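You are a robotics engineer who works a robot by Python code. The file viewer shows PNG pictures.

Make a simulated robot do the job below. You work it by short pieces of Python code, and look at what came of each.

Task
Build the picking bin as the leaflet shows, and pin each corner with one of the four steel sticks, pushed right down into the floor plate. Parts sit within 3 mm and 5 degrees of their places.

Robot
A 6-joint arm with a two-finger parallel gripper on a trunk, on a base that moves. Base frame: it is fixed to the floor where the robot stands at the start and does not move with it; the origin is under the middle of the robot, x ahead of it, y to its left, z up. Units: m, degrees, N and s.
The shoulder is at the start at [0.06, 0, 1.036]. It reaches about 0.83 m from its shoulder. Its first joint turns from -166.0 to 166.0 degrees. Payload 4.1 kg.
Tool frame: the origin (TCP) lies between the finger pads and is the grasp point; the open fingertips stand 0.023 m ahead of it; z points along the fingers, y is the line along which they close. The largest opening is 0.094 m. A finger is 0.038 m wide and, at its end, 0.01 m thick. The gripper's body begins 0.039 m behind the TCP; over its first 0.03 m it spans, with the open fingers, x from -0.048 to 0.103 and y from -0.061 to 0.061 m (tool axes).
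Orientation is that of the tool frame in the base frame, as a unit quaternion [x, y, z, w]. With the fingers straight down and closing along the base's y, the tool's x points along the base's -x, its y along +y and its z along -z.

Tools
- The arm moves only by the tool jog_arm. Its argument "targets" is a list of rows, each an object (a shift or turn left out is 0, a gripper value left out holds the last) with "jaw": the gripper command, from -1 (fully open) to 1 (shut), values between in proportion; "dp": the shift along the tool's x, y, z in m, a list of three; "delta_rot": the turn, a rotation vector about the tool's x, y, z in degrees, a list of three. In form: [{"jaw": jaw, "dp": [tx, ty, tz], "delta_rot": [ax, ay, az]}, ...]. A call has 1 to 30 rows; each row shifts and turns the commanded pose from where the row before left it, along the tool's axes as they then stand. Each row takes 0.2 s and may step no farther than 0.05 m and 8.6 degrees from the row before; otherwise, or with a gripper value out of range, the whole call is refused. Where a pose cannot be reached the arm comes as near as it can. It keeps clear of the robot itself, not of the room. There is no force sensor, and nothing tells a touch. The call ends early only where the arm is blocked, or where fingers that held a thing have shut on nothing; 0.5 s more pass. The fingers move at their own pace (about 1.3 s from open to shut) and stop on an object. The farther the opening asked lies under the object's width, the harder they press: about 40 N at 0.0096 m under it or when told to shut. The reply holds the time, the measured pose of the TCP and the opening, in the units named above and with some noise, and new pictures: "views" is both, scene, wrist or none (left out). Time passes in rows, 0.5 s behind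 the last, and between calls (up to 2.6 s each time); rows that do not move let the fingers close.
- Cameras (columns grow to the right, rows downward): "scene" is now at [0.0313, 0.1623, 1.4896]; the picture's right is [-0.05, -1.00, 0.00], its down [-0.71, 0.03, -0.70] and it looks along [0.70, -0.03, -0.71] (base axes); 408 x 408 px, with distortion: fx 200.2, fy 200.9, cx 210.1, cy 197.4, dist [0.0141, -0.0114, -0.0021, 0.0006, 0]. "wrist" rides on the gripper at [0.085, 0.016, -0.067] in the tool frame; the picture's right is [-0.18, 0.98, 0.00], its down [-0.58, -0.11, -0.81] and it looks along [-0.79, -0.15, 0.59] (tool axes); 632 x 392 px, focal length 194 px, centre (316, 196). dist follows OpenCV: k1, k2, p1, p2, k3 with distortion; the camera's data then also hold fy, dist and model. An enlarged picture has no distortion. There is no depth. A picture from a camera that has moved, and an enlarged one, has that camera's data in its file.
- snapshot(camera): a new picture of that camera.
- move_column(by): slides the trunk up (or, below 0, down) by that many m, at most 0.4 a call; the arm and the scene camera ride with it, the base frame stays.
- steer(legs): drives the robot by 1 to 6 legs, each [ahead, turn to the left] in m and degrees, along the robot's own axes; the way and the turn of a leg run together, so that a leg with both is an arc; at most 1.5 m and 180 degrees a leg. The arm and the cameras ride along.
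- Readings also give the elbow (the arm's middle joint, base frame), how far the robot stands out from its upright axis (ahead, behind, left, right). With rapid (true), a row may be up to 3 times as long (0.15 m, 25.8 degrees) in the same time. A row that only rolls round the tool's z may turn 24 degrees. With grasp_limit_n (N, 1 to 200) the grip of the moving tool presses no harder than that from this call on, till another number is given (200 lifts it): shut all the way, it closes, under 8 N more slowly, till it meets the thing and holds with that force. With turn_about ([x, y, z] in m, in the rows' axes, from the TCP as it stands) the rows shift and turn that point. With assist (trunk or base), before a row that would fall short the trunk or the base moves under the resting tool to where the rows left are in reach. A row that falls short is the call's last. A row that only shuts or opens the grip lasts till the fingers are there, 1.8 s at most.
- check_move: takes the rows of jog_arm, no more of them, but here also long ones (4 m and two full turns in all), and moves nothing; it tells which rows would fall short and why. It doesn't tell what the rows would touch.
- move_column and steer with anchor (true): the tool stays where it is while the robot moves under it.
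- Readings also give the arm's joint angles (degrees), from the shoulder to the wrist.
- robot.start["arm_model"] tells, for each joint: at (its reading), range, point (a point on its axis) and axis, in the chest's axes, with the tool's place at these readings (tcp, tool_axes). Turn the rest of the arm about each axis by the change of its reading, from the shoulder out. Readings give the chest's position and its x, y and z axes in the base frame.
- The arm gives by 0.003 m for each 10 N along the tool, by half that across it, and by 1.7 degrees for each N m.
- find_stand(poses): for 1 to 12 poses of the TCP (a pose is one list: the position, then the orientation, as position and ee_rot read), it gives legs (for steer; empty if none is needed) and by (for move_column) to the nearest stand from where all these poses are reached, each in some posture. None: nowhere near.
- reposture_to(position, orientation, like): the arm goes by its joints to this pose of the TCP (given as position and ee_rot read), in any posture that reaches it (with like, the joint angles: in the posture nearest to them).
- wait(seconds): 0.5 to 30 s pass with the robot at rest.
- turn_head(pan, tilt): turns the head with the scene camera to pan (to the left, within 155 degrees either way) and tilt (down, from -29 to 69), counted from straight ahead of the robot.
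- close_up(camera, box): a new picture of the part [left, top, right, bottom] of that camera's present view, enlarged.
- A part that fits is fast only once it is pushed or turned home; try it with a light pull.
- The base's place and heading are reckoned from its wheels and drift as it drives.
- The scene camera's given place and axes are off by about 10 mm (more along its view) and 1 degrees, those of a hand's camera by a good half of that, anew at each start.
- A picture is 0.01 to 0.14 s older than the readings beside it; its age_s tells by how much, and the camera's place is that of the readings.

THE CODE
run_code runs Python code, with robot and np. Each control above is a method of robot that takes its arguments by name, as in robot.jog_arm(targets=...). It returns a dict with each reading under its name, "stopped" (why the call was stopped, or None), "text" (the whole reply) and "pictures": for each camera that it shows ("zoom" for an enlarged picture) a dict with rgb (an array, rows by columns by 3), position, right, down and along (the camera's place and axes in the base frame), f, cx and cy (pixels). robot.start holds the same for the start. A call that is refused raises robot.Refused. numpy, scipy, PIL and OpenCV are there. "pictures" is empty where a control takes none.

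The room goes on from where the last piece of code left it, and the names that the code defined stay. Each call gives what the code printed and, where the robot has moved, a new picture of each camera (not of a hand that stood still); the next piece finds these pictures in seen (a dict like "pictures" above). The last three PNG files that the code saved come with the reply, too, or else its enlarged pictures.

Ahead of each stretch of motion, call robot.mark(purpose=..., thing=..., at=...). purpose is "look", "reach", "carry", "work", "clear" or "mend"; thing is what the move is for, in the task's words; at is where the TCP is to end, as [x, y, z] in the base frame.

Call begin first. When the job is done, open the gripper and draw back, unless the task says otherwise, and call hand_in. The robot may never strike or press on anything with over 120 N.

Request:
begin()

```text
The code runs in /workdir/runs/start0.
clock: 0.0
position: [0.3975, -0.081, 1.0386]
ee_rot: [0.0, 1.0, 0.0, 0.001]
opening: 0.0938
joint angles: [13.6, -0.2, 0.0, 119.3, 0.0, 61.0, -13.6]
elbow: [0.0941, -0.0072, 1.3471]
trunk travel left (down, up): [-0.466, 0.124]
robot x, y, heading: [-0.0022, 0.0016, 0.2]
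stands out: [0.445, 0.255, 0.276, 0.268]
chest position: [0.0009, 0.0005, 1.0362]
chest axes: [[1.0, 0.0, 0.0], [0.0, 1.0, 0.0], [0.0, 0.0, 1.0]]
head pan, tilt: [-2.6, 45.6]
at 0 s; pictures: scene, wrist
```

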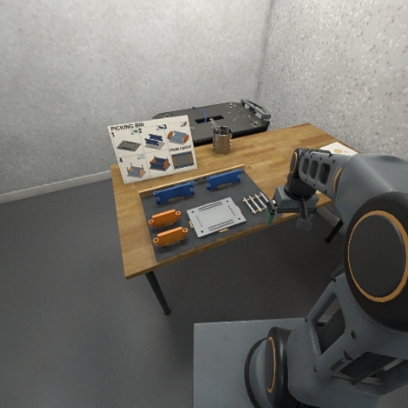

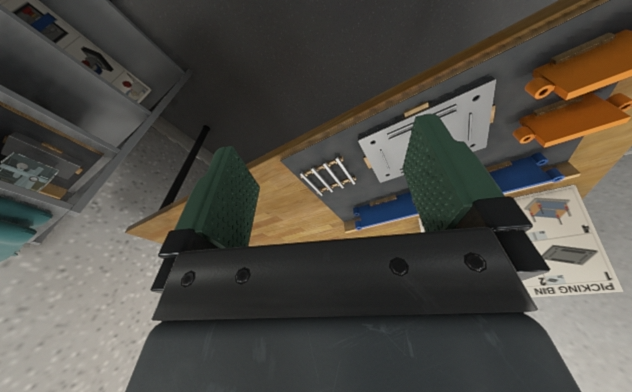

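```python
from PIL import Image
import json
print({k:v for k,v in robot.start.items() if k not in('pictures','text')})
def save(p,name):
    Image.fromarray(p['rgb']).save(name)
r=robot.close_up(camera='scene',box=[100,105,205,190]); z1=r['pictures']['zoom']; save(z1,'a.png'); print(r['text']); print({k:v for k,v in z1.items() if k!='rgb'}, z1['rgb'].shape)
r=robot.close_up(camera='scene',box=[130,150,290,270]); z2=r['pictures']['zoom']; save(z2,'b.png')
```

```text
{'stopped': None, 'clock': 0.0, 'position': [0.3975, -0.081, 1.0386], 'ee_rot': [0.0, 1.0, 0.0, 0.001], 'opening': 0.0938, 'joint angles': [13.6, -0.2, 0.0, 119.3, 0.0, 61.0, -13.6], 'elbow': [0.0941, -0.0072, 1.3471], 'trunk travel left (down, up)': [-0.466, 0.124], 'robot x, y, heading': [-0.0022, 0.0016, 0.2], 'stands out': [0.445, 0.255, 0.276, 0.268], 'chest position': [0.0009, 0.0005, 1.0362], 'chest axes': [[1.0, 0.0, 0.0], [0.0, 1.0, 0.0], [0.0, 0.0, 1.0]], 'head pan, tilt': [-2.6, 45.6], 'arm_model': {'at': [13.56, -0.21, 0.0, 119.25, 0.0, 60.95, -13.56], 'range': [[-164.0, 164.0], [-84.0, 118.0], [0.0, 0.0], [2.0, 147.0], [-164.0, 164.0], [-115.0, 115.0], [-172.0, 172.0]], 'point': [[0.06, 0.0, -0.1608], [0.06, 0.0, 0.0001], [0.0597, 0.0, 0.0937], [0.0941, -0.0083, 0.3124], [0.2028, -0.0345, 0.2917], [0.3975, -0.0815, 0.1805], [0.3975, -0.0815, 0.1105]], 'axis': [[0.0, 0.0, -1.0], [0.2345, 0.9721, 0.0], [0.0, 0.0, 0.0], [0.2345, 0.9721, 0.0], [0.8498, -0.205, -0.4855], [0.2345, 0.9721, 0.0], [0.0, 0.0, -1.0]], 'slides': [False, False, False, False, False, False, False], 'tcp': [0.3975, -0.0815, 0.0035], 'tool_axes': [[-1.0, -0.0001, 0.0], [-0.0001, 1.0, 0.0], [0.0, 0.0, -1.0]]}}
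3.90 times; it has an f, cx and cy of its own
{'position': array([0.0313, 0.1623, 1.4896]), 'right': array([-0.0456, -0.999 ,  0.    ]), 'down': array([-0.714 ,  0.0326, -0.6994]), 'along': array([ 0.6987, -0.0319, -0.7147]), 'f': 780.0, 'cx': 427.7, 'cy': 396.4, 'age_s': 0.043} (408, 408, 3)
at 0 s; pictures: a.png, b.png
```

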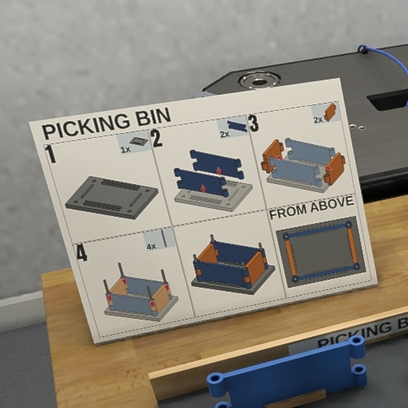

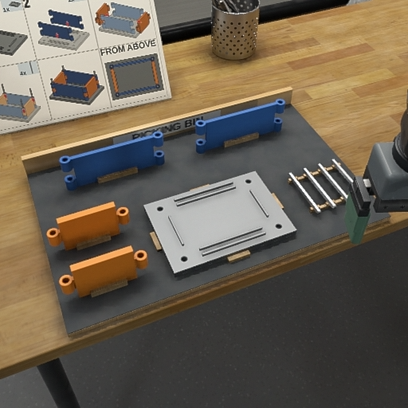

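```python
def zoom(cam,box,name=None,scale=2):
    r=robot.close_up(camera=cam,box=box); z=r['pictures']['zoom']
    if name:
        im=Image.fromarray(z['rgb']); im=im.resize((im.width*scale,im.height*scale),Image.LANCZOS); im.save(name)
    return z
zoom('scene',[135,118,172,155],'a.png');zoom('scene',[160,112,197,149],'b.png');zoom('scene',[115,149,152,186],'c.png')
```

```text
at 0 s; pictures: a.png, b.png, c.png
```

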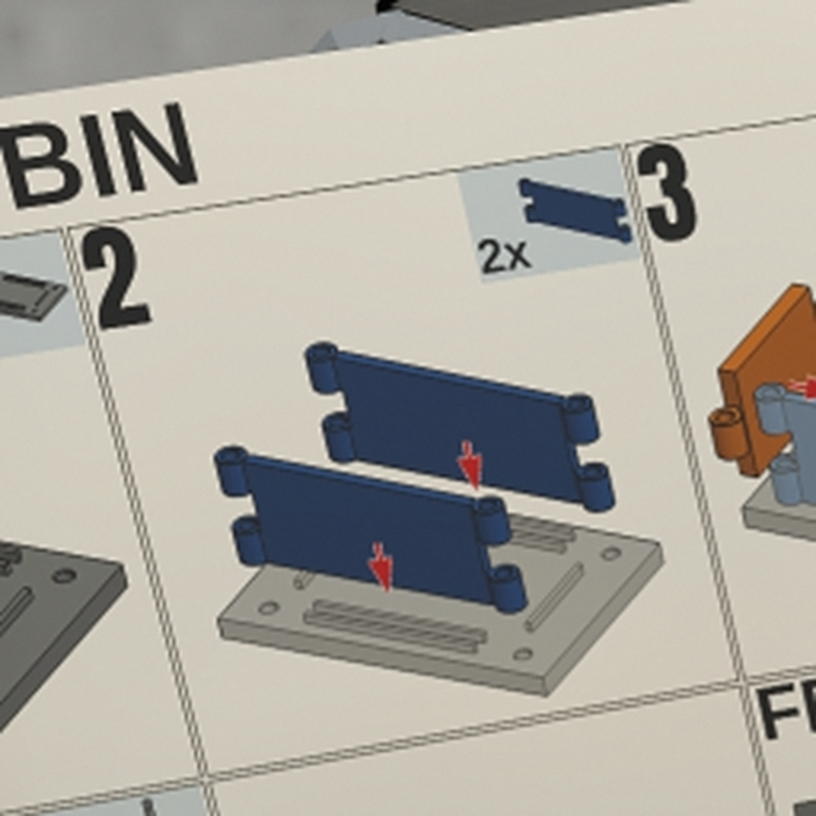

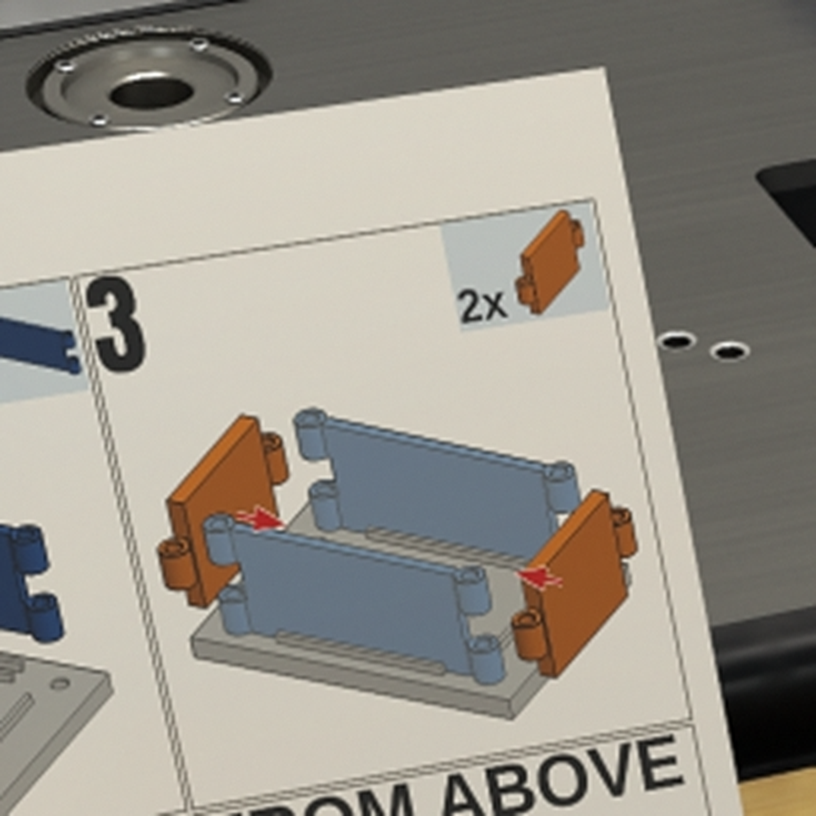

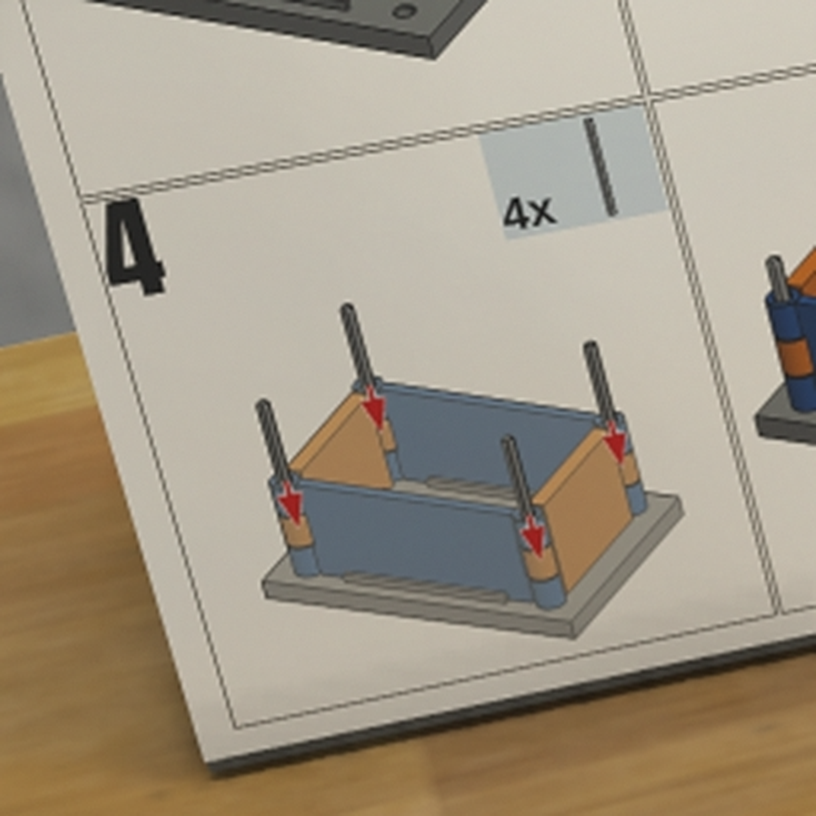

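```python
zoom('scene',[110,122,147,159],'a.png');zoom('scene',[140,145,177,182],'b.png');zoom('scene',[163,140,200,177],'c.png')
```

```text
at 0 s; pictures: a.png, b.png, c.png
```

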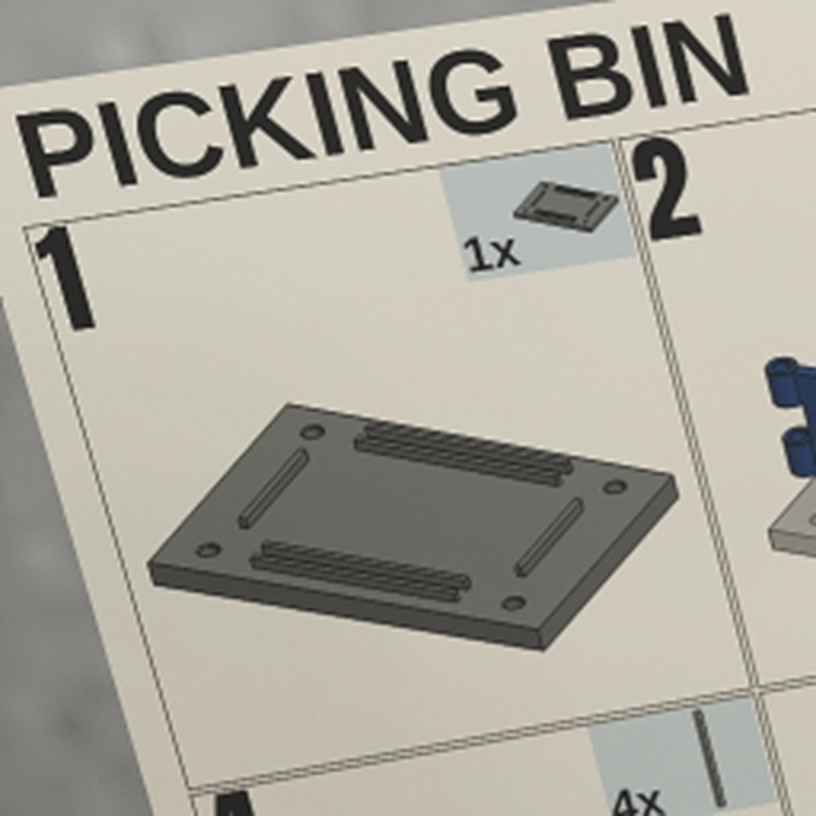

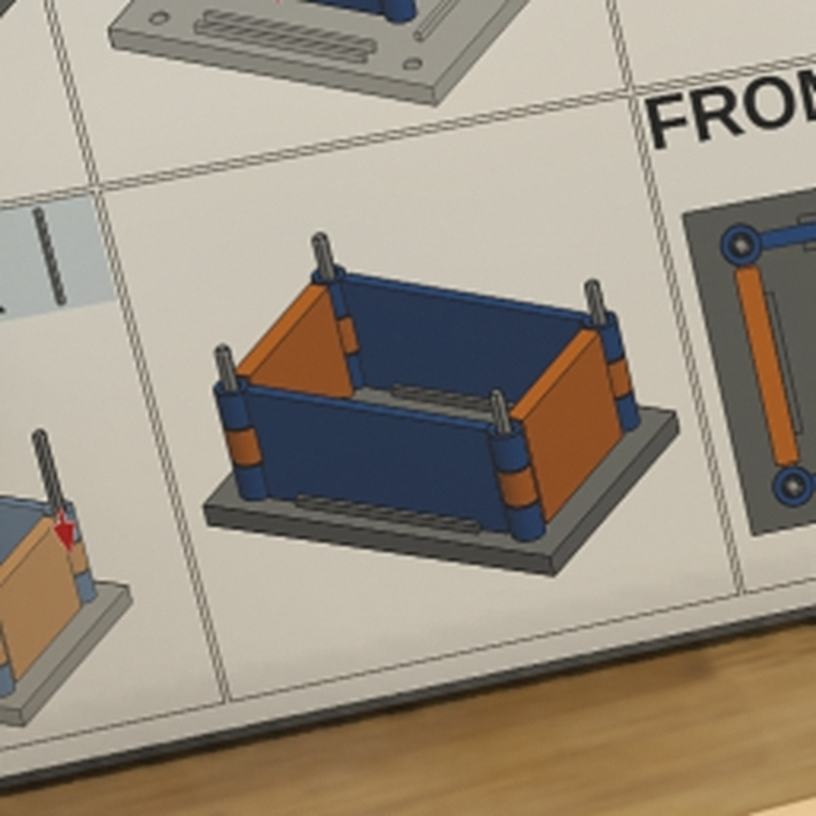

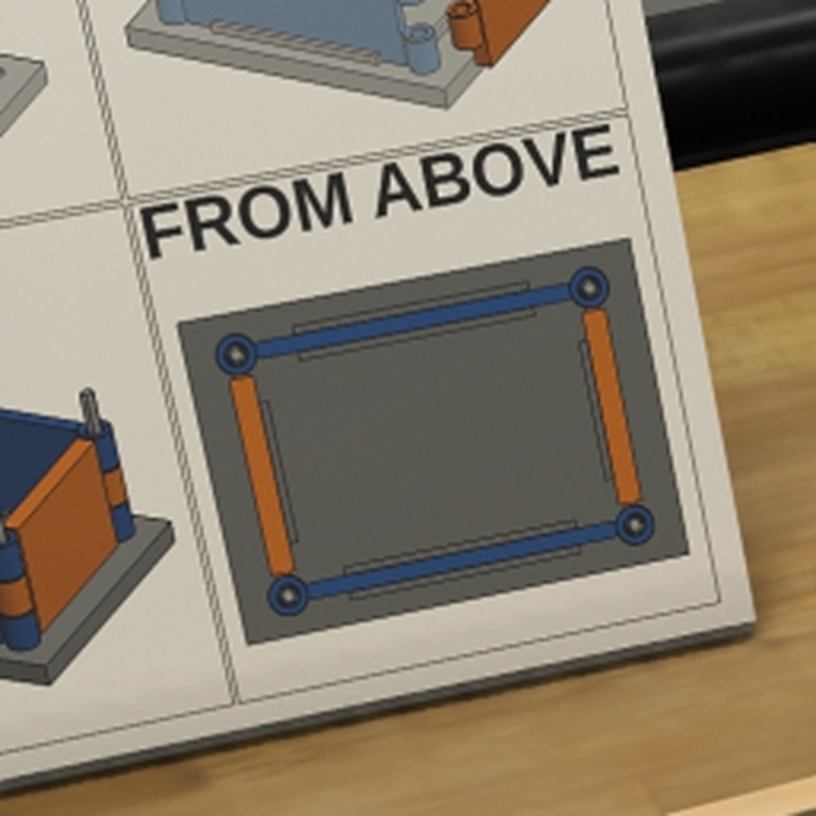

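```python
zP=zoom('scene',[182,184,252,254],'a.png');zO=zoom('scene',[138,196,200,258],'b.png');zS=zoom('scene',[235,182,279,226],'c.png')
```

```text
at 0 s; pictures: a.png, b.png, c.png
```

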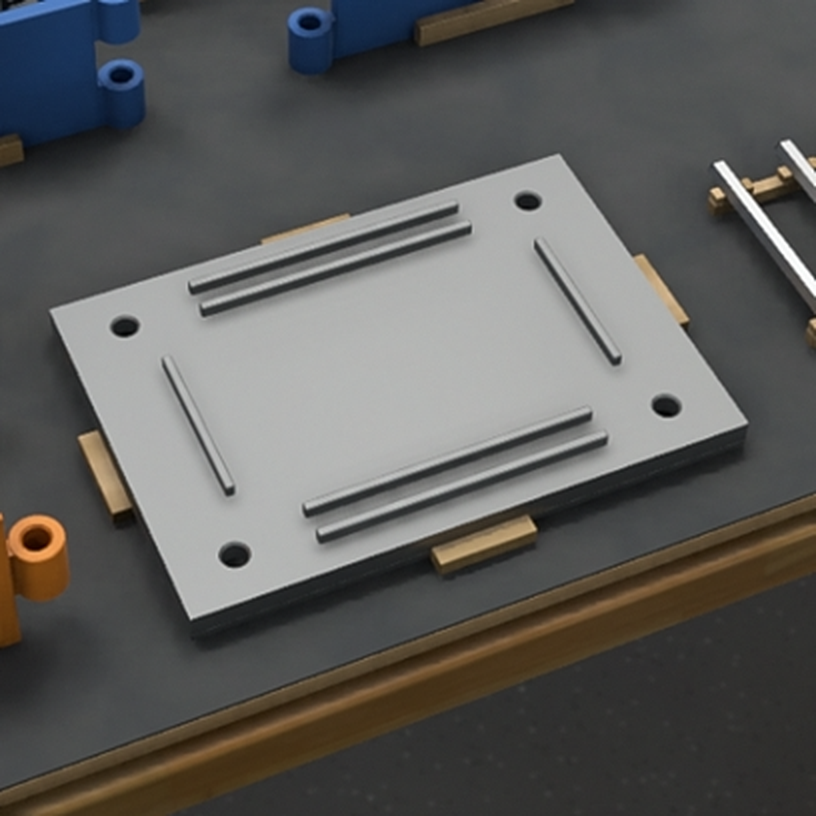

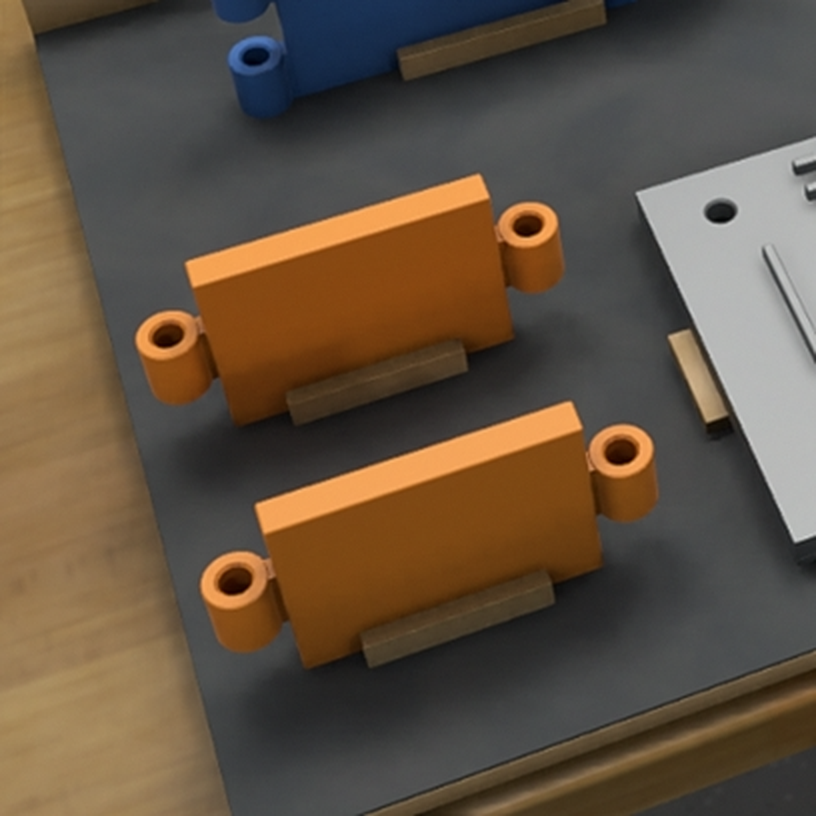

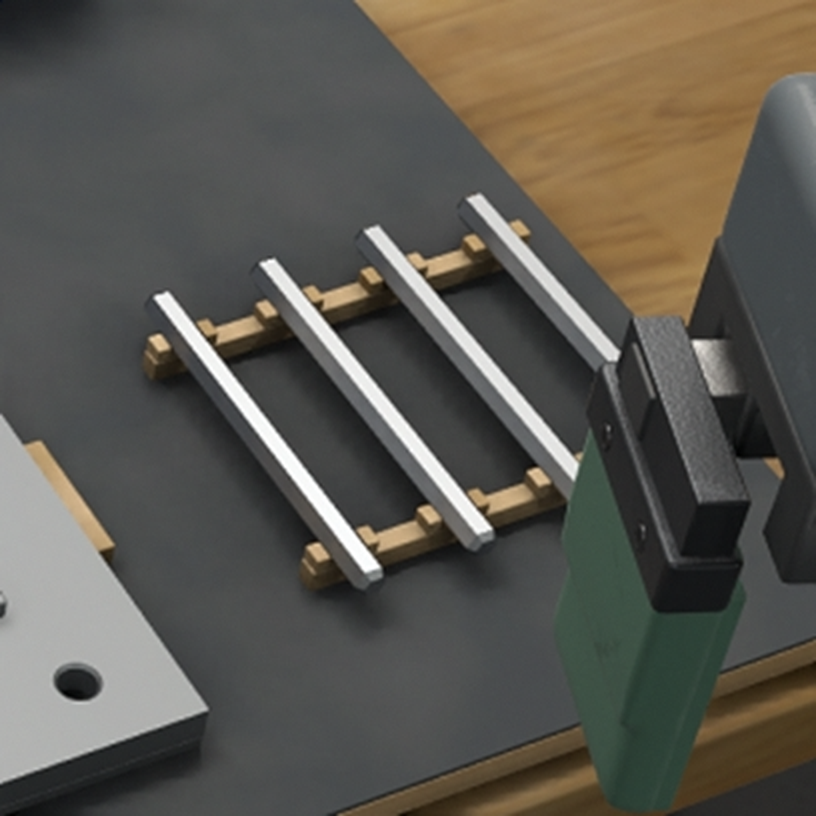

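```python
zB1=zoom('scene',[148,168,200,220],'a.png');zB2=zoom('scene',[200,156,250,206],'b.png');wP=zoom('wrist',[345,65,515,190],'c.png',2)
print({k:v for k,v in wP.items() if k!='rgb'}, wP['rgb'].shape)
```

```text
{'position': array([ 0.3122, -0.0656,  1.1067]), 'right': array([1.827e-01, 9.831e-01, 2.000e-04]), 'down': array([ 0.5805, -0.1081,  0.8071]), 'along': array([ 0.7936, -0.1474, -0.5904]), 'f': 609.7, 'cx': -41.5, 'cy': 410.8, 'age_s': 0.039} (392, 632, 3)
at 0 s; pictures: a.png, b.png, c.png
```

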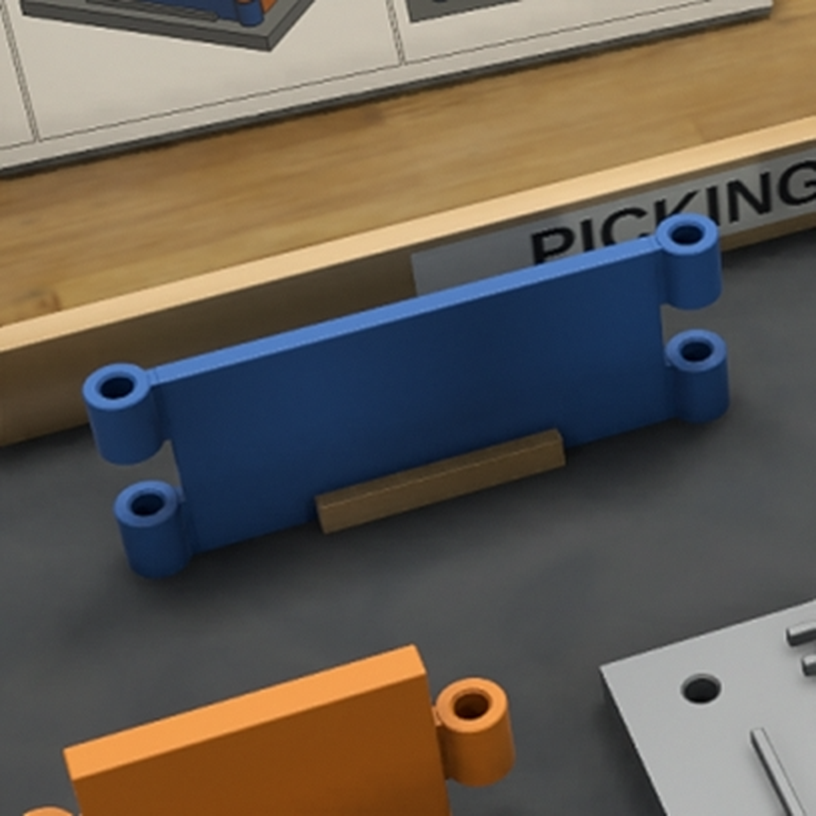

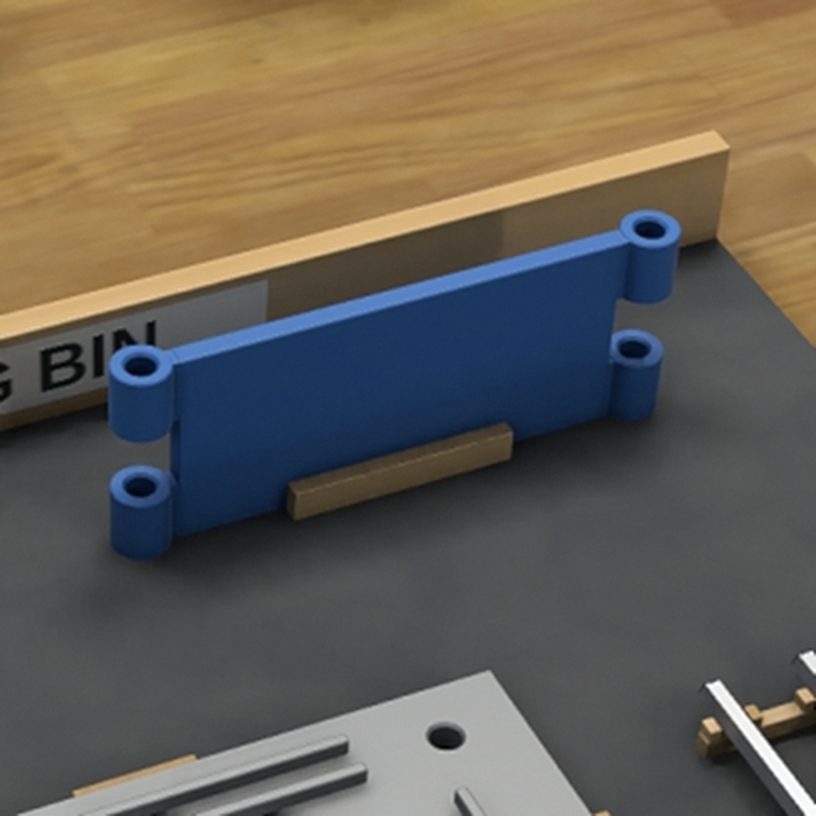

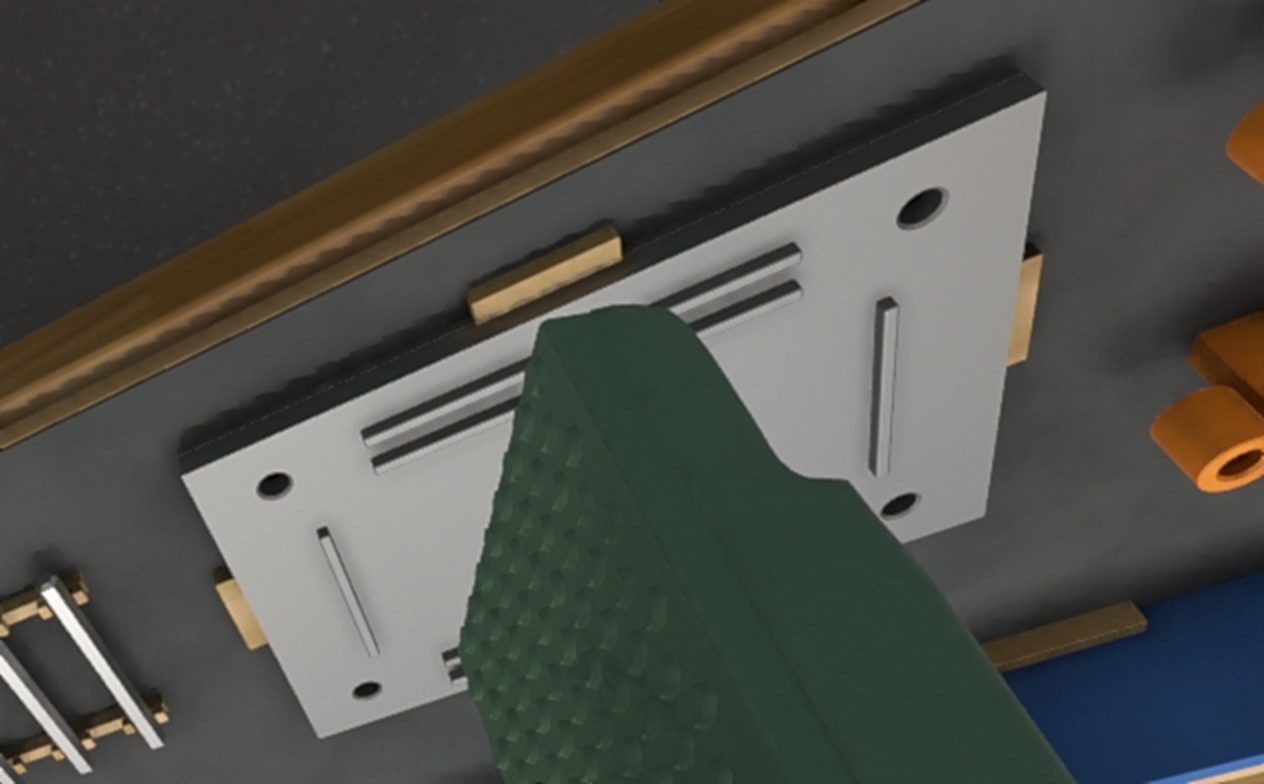

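```python
wS=zoom('wrist',[275,143,381,209],'a.png',2);wO=zoom('wrist',[470,25,632,155],'b.png',2);wB=zoom('wrist',[340,130,580,250],'c.png',2)
```

```text
at 0 s; pictures: a.png, b.png, c.png
```

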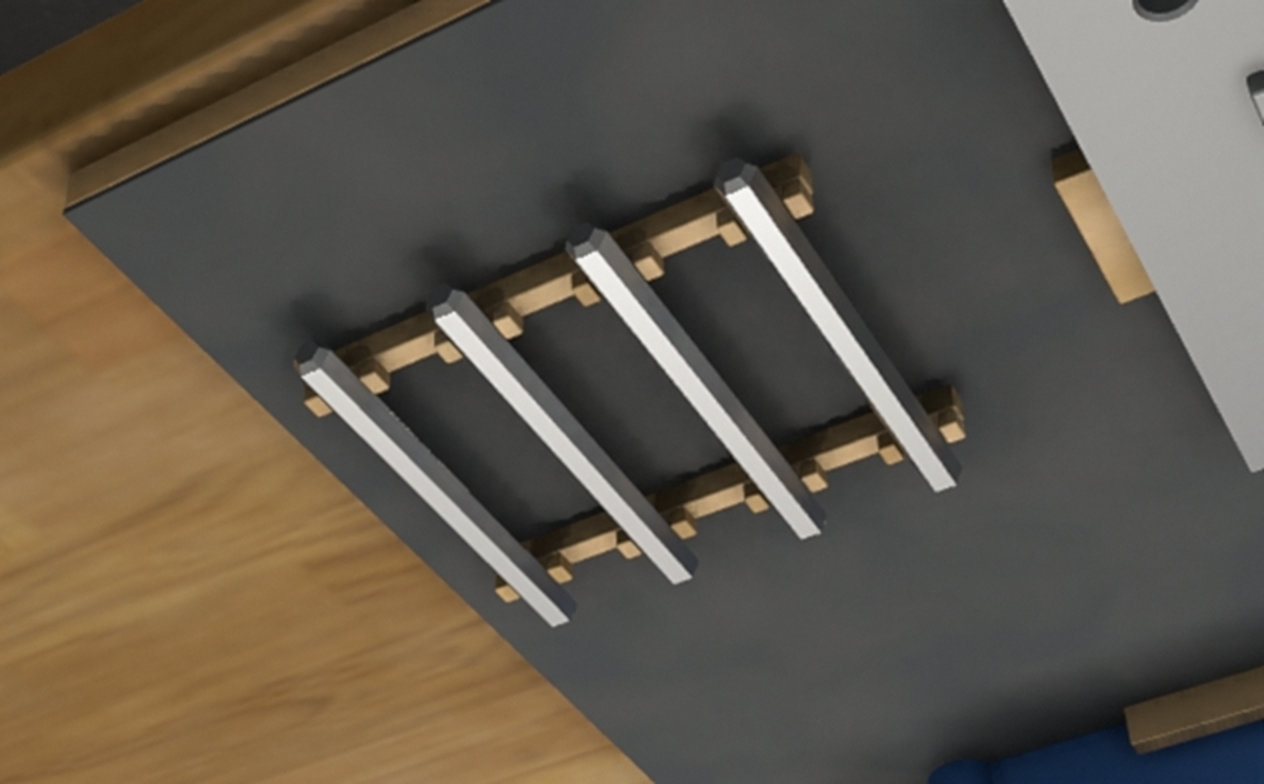

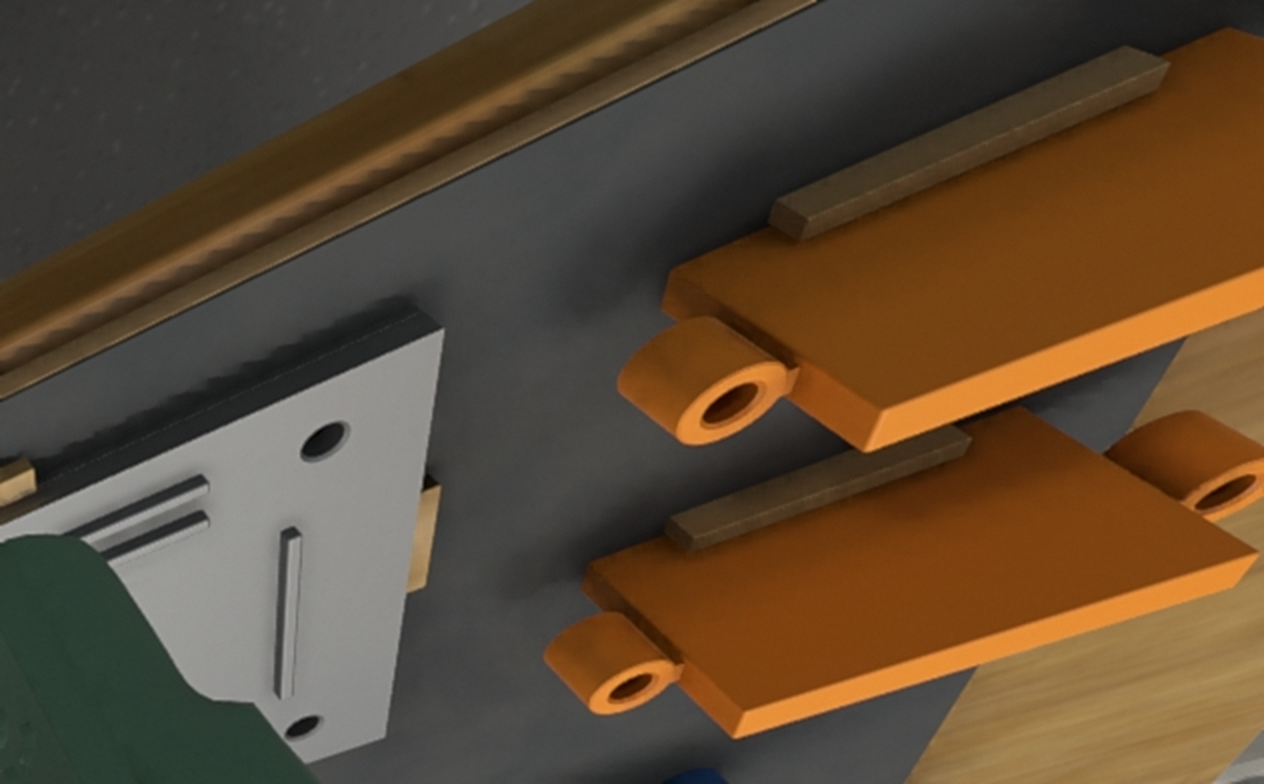

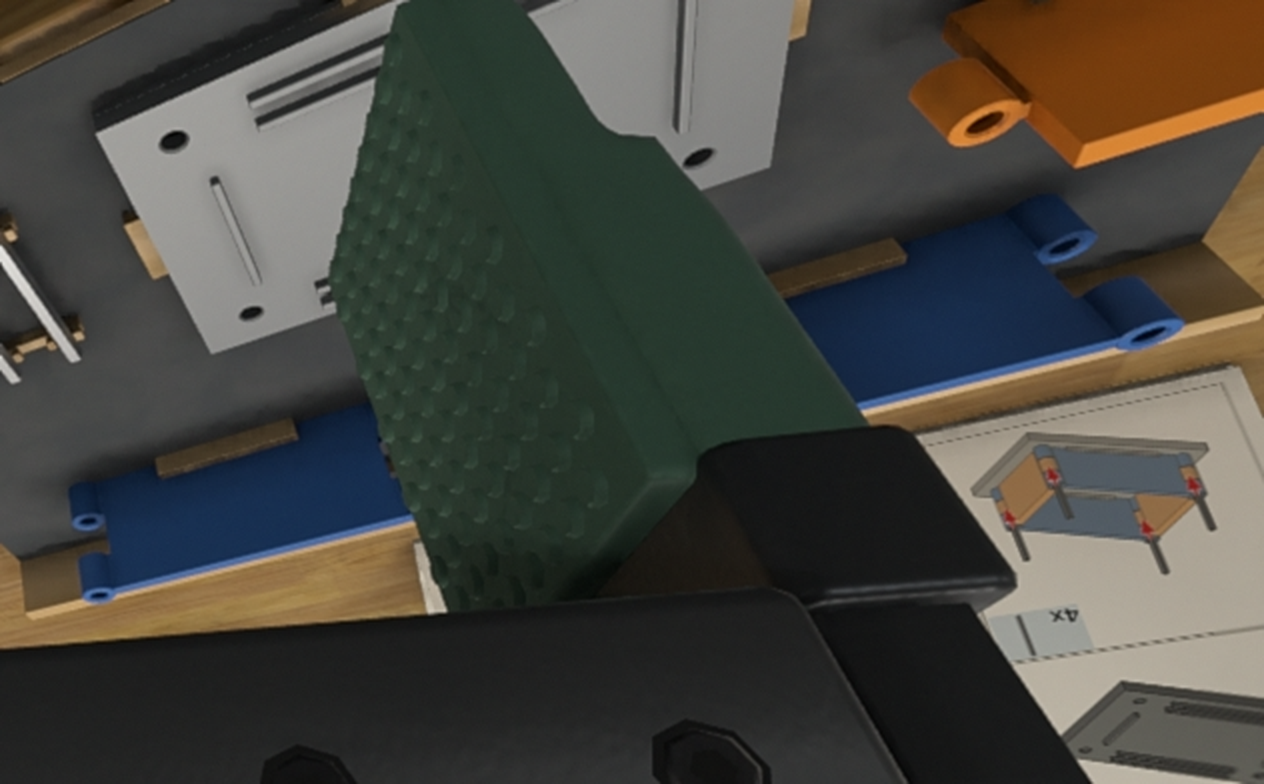

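```python
from scipy.spatial.transform import Rotation as Rot
from scipy.optimize import least_squares
import cv2
np.set_printoptions(precision=4,suppress=True,linewidth=160)
def camR(p):
    M=np.array([p['right'],p['down'],p['along']]).T
    U,_,Vt=np.linalg.svd(M); return U@Vt
def ray(p,uv,s=2):
    d=np.array([(uv[0]/s-p['cx'])/p['f'],(uv[1]/s-p['cy'])/p['f'],1.])
    d=camR(p)@d; return np.array(p['position'],float),d/np.linalg.norm(d)
def tri(rays):
    A=np.zeros((3,3));b=np.zeros(3)
    for o,d in rays:
        M=np.eye(3)-np.outer(d,d);A+=M;b+=M@o
    x=np.linalg.solve(A,b)
    return x,[np.linalg.norm(np.cross(x-o,d)) for o,d in rays]
def onz(r,z):
    o,d=r; return o+d*(z-o[2])/d[2]
obs0={
'hFL':[(zP,(124.5,326)),(wP,(899,505))],
'hFR':[(zP,(527,201)),(wP,(367,690))],
'hNL':[(zP,(234,555)),(wP,(922,208))],
'hNR':[(zP,(666.5,405.5)),(wP,(274,486))],
'cFL':[(zP,(50,310)),(wP,(985,516))],
'cFR':[(zP,(559,153)),(wP,(320,738))],
'cNL':[(zP,(191,620)),(wP,(1046,92))],
'cNR':[(zP,(748,423)),(wP,(183,474))],
'o1R':[(zO,(621,451)),(wO,(733,403))],
'o2R':[(zO,(528,224)),(wO,(631,686))],
'o2L':[(zO,(167,335)),(wO,(1226,492))],
'o1tRn':[(zO,(583,430)),(wO,(885,409))],
'o1tRf':[(zO,(573,402)),(wO,(866,452))],
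'o2tRn':[(zO,(489,197)),(wO,(747,711))],
'o2tLn':[(zO,(194,288)),(wO,(1259,552))],
'b1L':[(zB1,(117,386)),(wB,(1149,334))],
'b1Llow':[(zB1,(147,503)),(wB,(1066,246))],
'b2R':[(zB2,(650,229)),(wB,(99,595))],
'b2Rlow':[(zB2,(635,349)),(wB,(88,521))],
's1n':[(zS,(373,571)),(wS,(734,182))],
's1f':[(zS,(160,294)),(wS,(945,488))],
's2n':[(zS,(484,532)),(wS,(586,250))],
's2f':[(zS,(266,260)),(wS,(810,536))],
's4f':[(zS,(472,196)),(wS,(560,624))],
}
for k,v in obs0.items():
    x,e=tri([ray(p,uv) for p,uv in v]); print(k,x,np.round(e[0]*2000,1))
```

```text
hFL [0.6424 0.2159 0.7716] 1.1
hFR [0.7042 0.0466 0.7723] 2.8
hNL [0.5293 0.174  0.7733] 1.9
hNR [0.5924 0.0043 0.773 ] 3.2
cFL [0.6513 0.246  0.773 ] 1.6
cFR [0.7304 0.0301 0.7735] 2.5
cNL [0.5014 0.19   0.7745] 2.3
cNR [ 0.5819 -0.0258  0.7733] 2.7
o1R [0.5134 0.2423 0.8101] 1.4
o2R [0.608  0.2775 0.8081] 0.5
o2L [0.5666 0.3914 0.8076] 0.1
o1tRn [0.504  0.2512 0.8352] 1.7
o1tRf [0.5144 0.2547 0.8356] 1.9
o2tRn [0.5985 0.2867 0.8337] 0.6
o2tLn [0.5652 0.3772 0.8332] 0.6
b1L [0.7179 0.3885 0.8308] 0.7
b1Llow [0.7175 0.3889 0.7804] 0.7
b2R [ 0.8688 -0.0342  0.8334] 2.6
b2Rlow [ 0.8686 -0.0344  0.7833] 2.8
s1n [ 0.6245 -0.0752  0.7719] 2.5
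s1f [ 0.721  -0.0373  0.7751] 3.7
s2n [ 0.6348 -0.1056  0.774 ] 3.3
s2f [ 0.7319 -0.0681  0.7758] 3.9
s4f [ 0.7513 -0.1287  0.7785] 4.6
at 0 s; pictures: none, as the robot has not moved
```

```python
for i in range(4):
    r=robot.snapshot(camera='wrist'); p=r['pictures']['wrist']
    print(p['position'],p['along'],p['right'],p['f'],[k for k in r.keys()])
for i in range(3):
    r=robot.snapshot(camera='scene'); p=r['pictures']['scene']
    print(p['position'],p['along'],p['right'])
print(r['text'])
print(robot.check_move(targets=[{'dp':[0,0,0.01]}]))
g1=zoom('scene',[255,150,345,240],'a.png')
g2=zoom('wrist',[140,130,300,290],'b.png')
g3=zoom('wrist',[390,100,560,280],'c.png')
```

```text
[ 0.3122 -0.0656  1.1067] [ 0.7936 -0.1474 -0.5904] [0.1827 0.9831 0.0002] 194.4 ['stopped', 'text', 'taken', 'pictures']
[ 0.3122 -0.0656  1.1067] [ 0.7936 -0.1474 -0.5904] [0.1827 0.9831 0.0002] 194.4 ['stopped', 'text', 'taken', 'pictures']
[ 0.3122 -0.0656  1.1067] [ 0.7936 -0.1474 -0.5904] [0.1827 0.9831 0.0002] 194.4 ['stopped', 'text', 'taken', 'pictures']
[ 0.3122 -0.0656  1.1067] [ 0.7936 -0.1474 -0.5904] [0.1827 0.9831 0.0002] 194.4 ['stopped', 'text', 'taken', 'pictures']
[0.0313 0.1623 1.4896] [ 0.6987 -0.0319 -0.7147] [-0.0456 -0.999   0.    ]
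[0.0313 0.1623 1.4896] [ 0.6987 -0.0319 -0.7147] [-0.0456 -0.999   0.    ]
[0.0313 0.1623 1.4896] [ 0.6987 -0.0319 -0.7147] [-0.0456 -0.999   0.    ]
taken
{'stopped': None, 'text': 'every row is in reach', 'every row is in reach': '', 'pictures': {}}
at 0 s; pictures: scene, wrist, a.png, b.png, c.png
```

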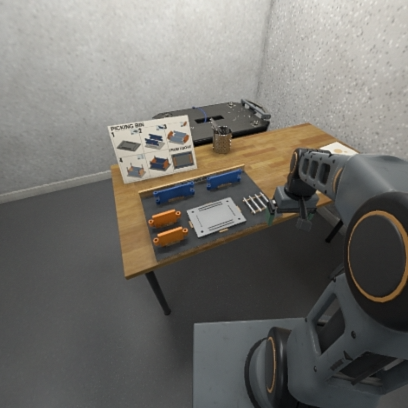

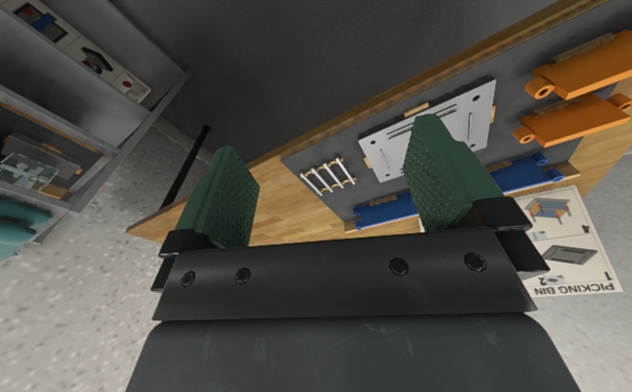

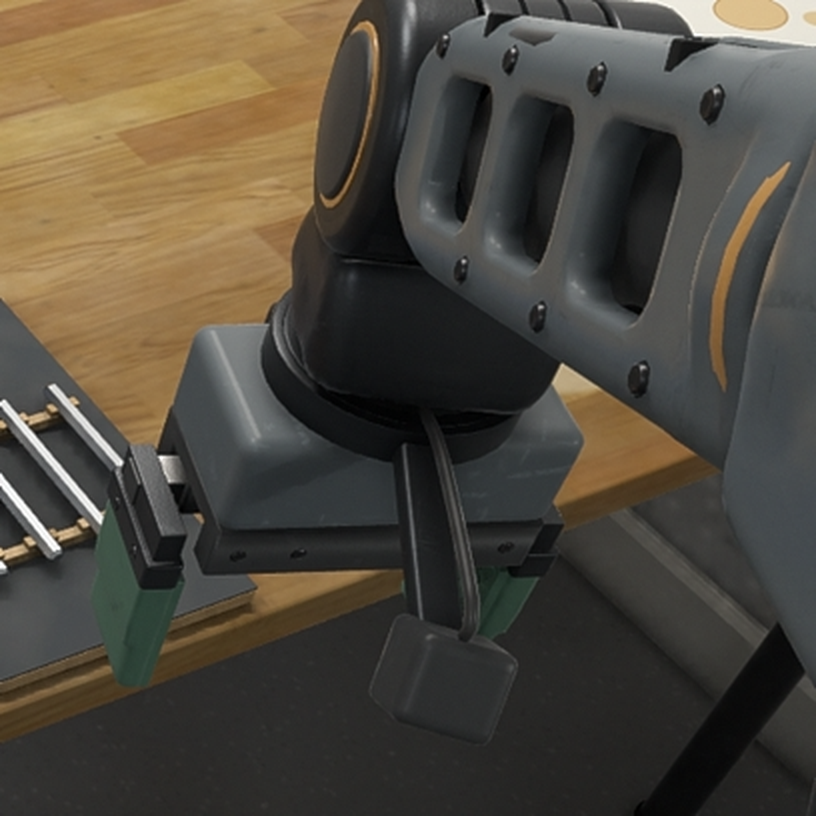

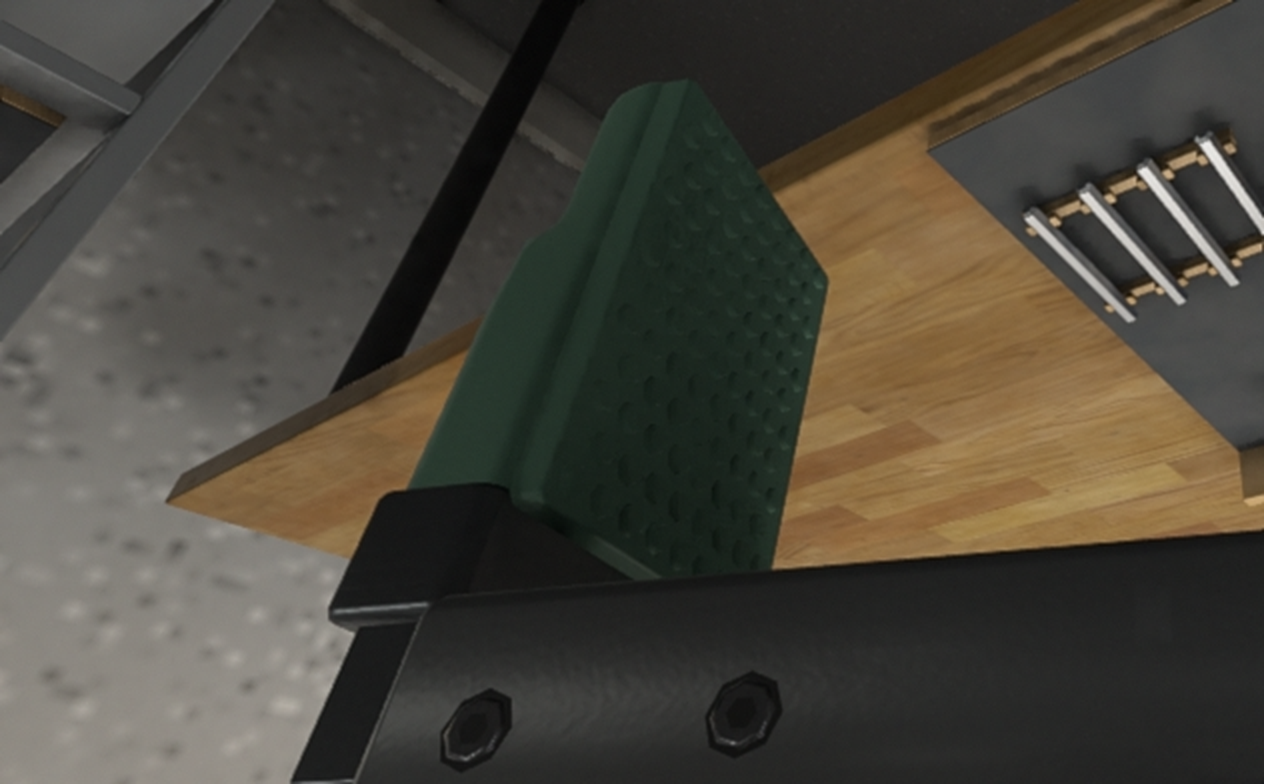

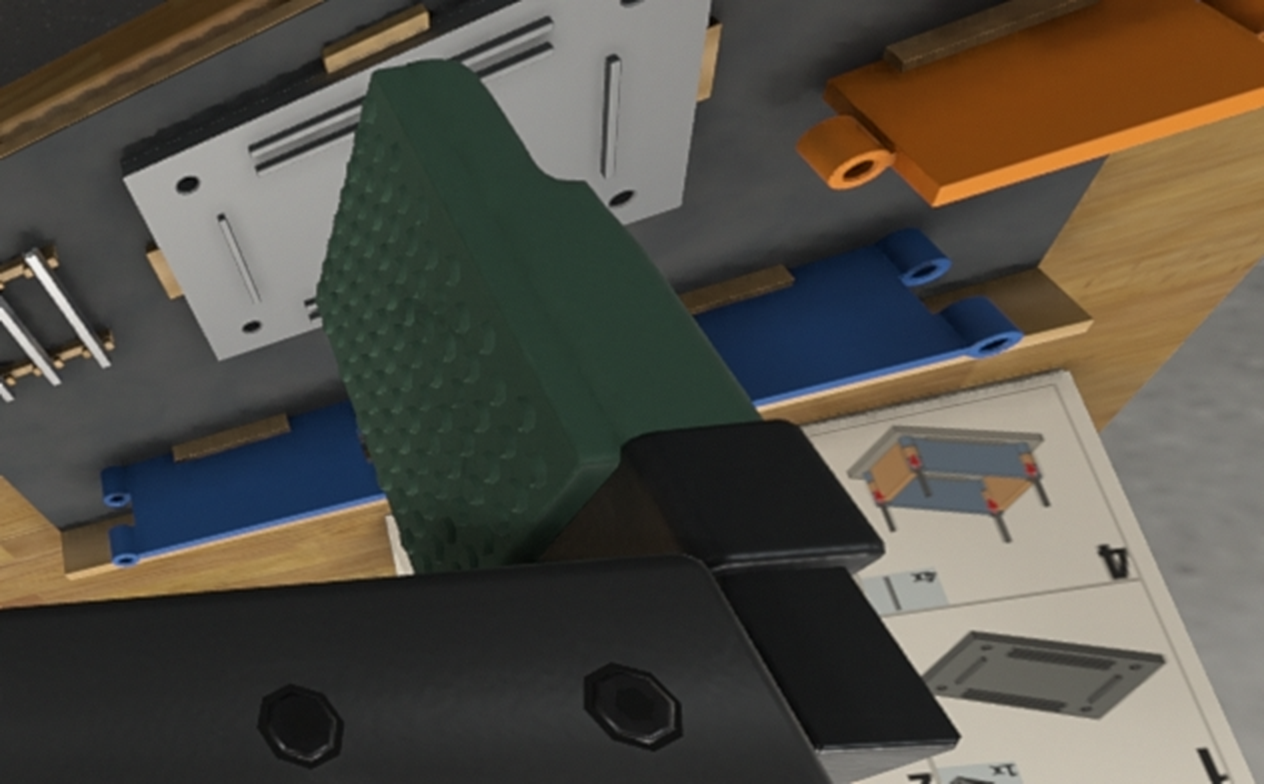

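```python
def T_of(pos,q):
    T=np.eye(4);T[:3,:3]=Rot.from_quat(q).as_matrix();T[:3,3]=pos;return T
def Tcam(p):
    T=np.eye(4);T[:3,:3]=camR(p);T[:3,3]=p['position'];return T
inv=np.linalg.inv
T0=T_of(robot.start['position'],robot.start['ee_rot'])
X0=inv(T0)@Tcam(g2); print(X0)
def toolray(p,uv,X=X0,s=2):
    d=np.array([(uv[0]/s-p['cx'])/p['f'],(uv[1]/s-p['cy'])/p['f'],1.]); d=X[:3,:3]@d
    return X[:3,3].copy(),d/np.linalg.norm(d)
def onax(r,ax,val):
    o,d=r; return o+d*(val-o[ax])/d[ax]
for uv in [(690,80),(829,280),(535,503),(773,565)]: print(onax(toolray(g2,uv),1,-0.047))
for uv in [(372,73),(317,293),(585,465),(413,572)]: print(onax(toolray(g3,uv),1,0.047))
print('side')
for uv in [(372,73),(460,63),(535,165),(585,183),(760,420),(620,450),(885,548),(958,738)]: print(onax(toolray(g3,uv),0,0.017))
AM=robot.start['arm_model']
qa=np.array(AM['at']);PT=np.array(AM['point']);AX=np.array(AM['axis']);RG=np.array(AM['range'])
def fk(q,allp=False):
    T=np.eye(4);pts=[]
    for i in range(7):
        pts.append((T@np.r_[PT[i],1])[:3])
        if i==2: continue
        R=Rot.from_rotvec(AX[i]/np.linalg.norm(AX[i])*np.radians(q[i]-qa[i])).as_matrix()
        M=np.eye(4);M[:3,:3]=R;M[:3,3]=PT[i]-R@PT[i];T=T@M
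    E=np.eye(4);E[:3,:3]=np.array(AM['tool_axes']).T;E[:3,3]=AM['tcp']
    return (T@E,pts) if allp else T@E
print(fk(robot.start['joint angles']))
print(fk([0,0,0,0,0,0,0],True))
```

```text
[[-0.1827 -0.5821 -0.7924  0.0852]
 [ 0.9832 -0.1081 -0.1474  0.0154]
 [ 0.0002 -0.8059  0.592  -0.0683]
 [ 0.      0.      0.      1.    ]]
[ 0.0206 -0.047   0.023 ]
[-0.0197 -0.047   0.0241]
[ 0.0195 -0.047  -0.0318]
[-0.0211 -0.047  -0.0213]
[0.0338 0.047  0.0047]
[0.0041 0.047  0.0049]
[ 0.0341  0.047  -0.0392]
[ 0.0026  0.047  -0.0315]
side
[0.017  0.0573 0.0285]
[0.017  0.0672 0.0277]
[0.017  0.068  0.0078]
[0.017  0.0714 0.004 ]
[ 0.017   0.0719 -0.0268]
[ 0.017   0.0607 -0.0284]
[ 0.017   0.074  -0.0388]
[ 0.017   0.0704 -0.0523]
[[-1.     -0.0001 -0.0019  0.397 ]
 [-0.0001  1.      0.0005 -0.0816]
 [ 0.0019  0.0005 -1.      0.0032]
 [ 0.      0.      0.      1.    ]]
(array([[ 1.    ,  0.0002,  0.0002,  0.0601],
       [-0.0002,  1.    , -0.    , -0.0001],
       [-0.0002, -0.    ,  1.    ,  0.8262],
       [ 0.    ,  0.    ,  0.    ,  1.    ]]), [array([ 0.06  ,  0.    , -0.1608]), array([0.06  , 0.    , 0.0001]), array([ 0.0601, -0.0001,  0.0937]), array([ 0.0962, -0.0001,  0.3123]), array([ 0.0601, -0.0001,  0.4201]), array([ 0.0601, -0.0001,  0.6492]), array([ 0.0601, -0.0001,  0.7192])])
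at 0 s; pictures: none, as the robot has not moved
```

```python
def dT(v):
    T=np.eye(4);T[:3,:3]=Rot.from_rotvec(v[3:6]).as_matrix();T[:3,3]=v[:3];return T
def proj(p,Tc,P,s=2):
    P=np.atleast_2d(P);Q=(P-Tc[:3,3])@Tc[:3,:3]
    return np.c_[Q[:,0]/Q[:,2]*p['f']+p['cx'],Q[:,1]/Q[:,2]*p['f']+p['cy']]*s
fo=[(g2,(690,80),(1,-1,0)),(g2,(829,280),(-1,-1,0)),(g2,(535,503),(1,-1,1)),(g3,(372,73),(1,1,0)),(g3,(317,293),(-1,1,0)),(g3,(585,465),(1,1,1))]
def fres(v):
    X=X0@dT(v);r=[]
    for p,uv,(a,b,c) in fo:
        P=[a*v[6],b*0.047,0.023 if c==0 else v[7]]
        r+=list(proj(p,X,P)[0]-uv)
    return np.array(r)
s=least_squares(fres,[0,0,0,0,0,0,0.019,-0.03]);print(s.x,np.degrees(s.x[3:6]),s.fun);print(X0@dT(s.x))
Xf=X0@dT(s.x)
# retriangulate
def ray2(p,Tc,uv,s=2):
    d=np.array([(uv[0]/s-p['cx'])/p['f'],(uv[1]/s-p['cy'])/p['f'],1.]);d=Tc[:3,:3]@d
    return Tc[:3,3].copy(),d/np.linalg.norm(d)
for k,v in obs0.items():
    x,e=tri([ray(*v[0]),ray2(v[1][0],T0@Xf,v[1][1])]); print(k,x,np.round(e[0]*2000,1))
```

```text
[-0.0038 -0.0012  0.0109 -0.008   0.0003  0.0091  0.0178 -0.0277] [-0.4566  0.0165  0.5223] [ 1.654   1.5446 -2.7984 -1.8946  0.5103  0.2352  0.1441 -3.076   0.0131  3.4162 -0.2088  0.0659]
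[[-0.1878 -0.574  -0.797   0.078 ]
 [ 0.9822 -0.1158 -0.148   0.0102]
 [-0.0074 -0.8106  0.5856 -0.0608]
 [ 0.      0.      0.      1.    ]]
hFL [0.6566 0.2162 0.761 ] 9.1
hFR [0.7164 0.0437 0.7639] 9.7
hNL [0.5422 0.1743 0.7609] 9.0
hNR [0.6045 0.001  0.7624] 9.2
cFL [0.6657 0.2468 0.7626] 9.9
cFR [0.7423 0.0268 0.7658] 9.3
cNL [0.514  0.1908 0.7618] 9.4
cNR [ 0.5937 -0.0295  0.7626] 8.4
o1R [0.526  0.244  0.7986] 8.6
o2R [0.6219 0.2791 0.7978] 8.5
o2L [0.5803 0.3955 0.7971] 8.8
o1tRn [0.5164 0.2529 0.8241] 8.8
o1tRf [0.5269 0.2564 0.8246] 9.0
o2tRn [0.6121 0.2884 0.8239] 8.5
o2tLn [0.5787 0.381  0.8233] 9.0
b1L [0.7331 0.3912 0.8225] 8.7
b1Llow [0.733  0.3918 0.7712] 9.0
b2R [ 0.8782 -0.0384  0.829 ] 9.1
b2Rlow [ 0.8777 -0.0384  0.7789] 9.5
s1n [ 0.6343 -0.0793  0.7641] 7.9
s1f [ 0.7307 -0.0411  0.7688] 9.7
s2n [ 0.6426 -0.1094  0.7683] 8.4
s2f [ 0.7402 -0.0719  0.7707] 9.6
s4f [ 0.756  -0.1319  0.7763] 9.5
at 0 s; pictures: none, as the robot has not moved
```

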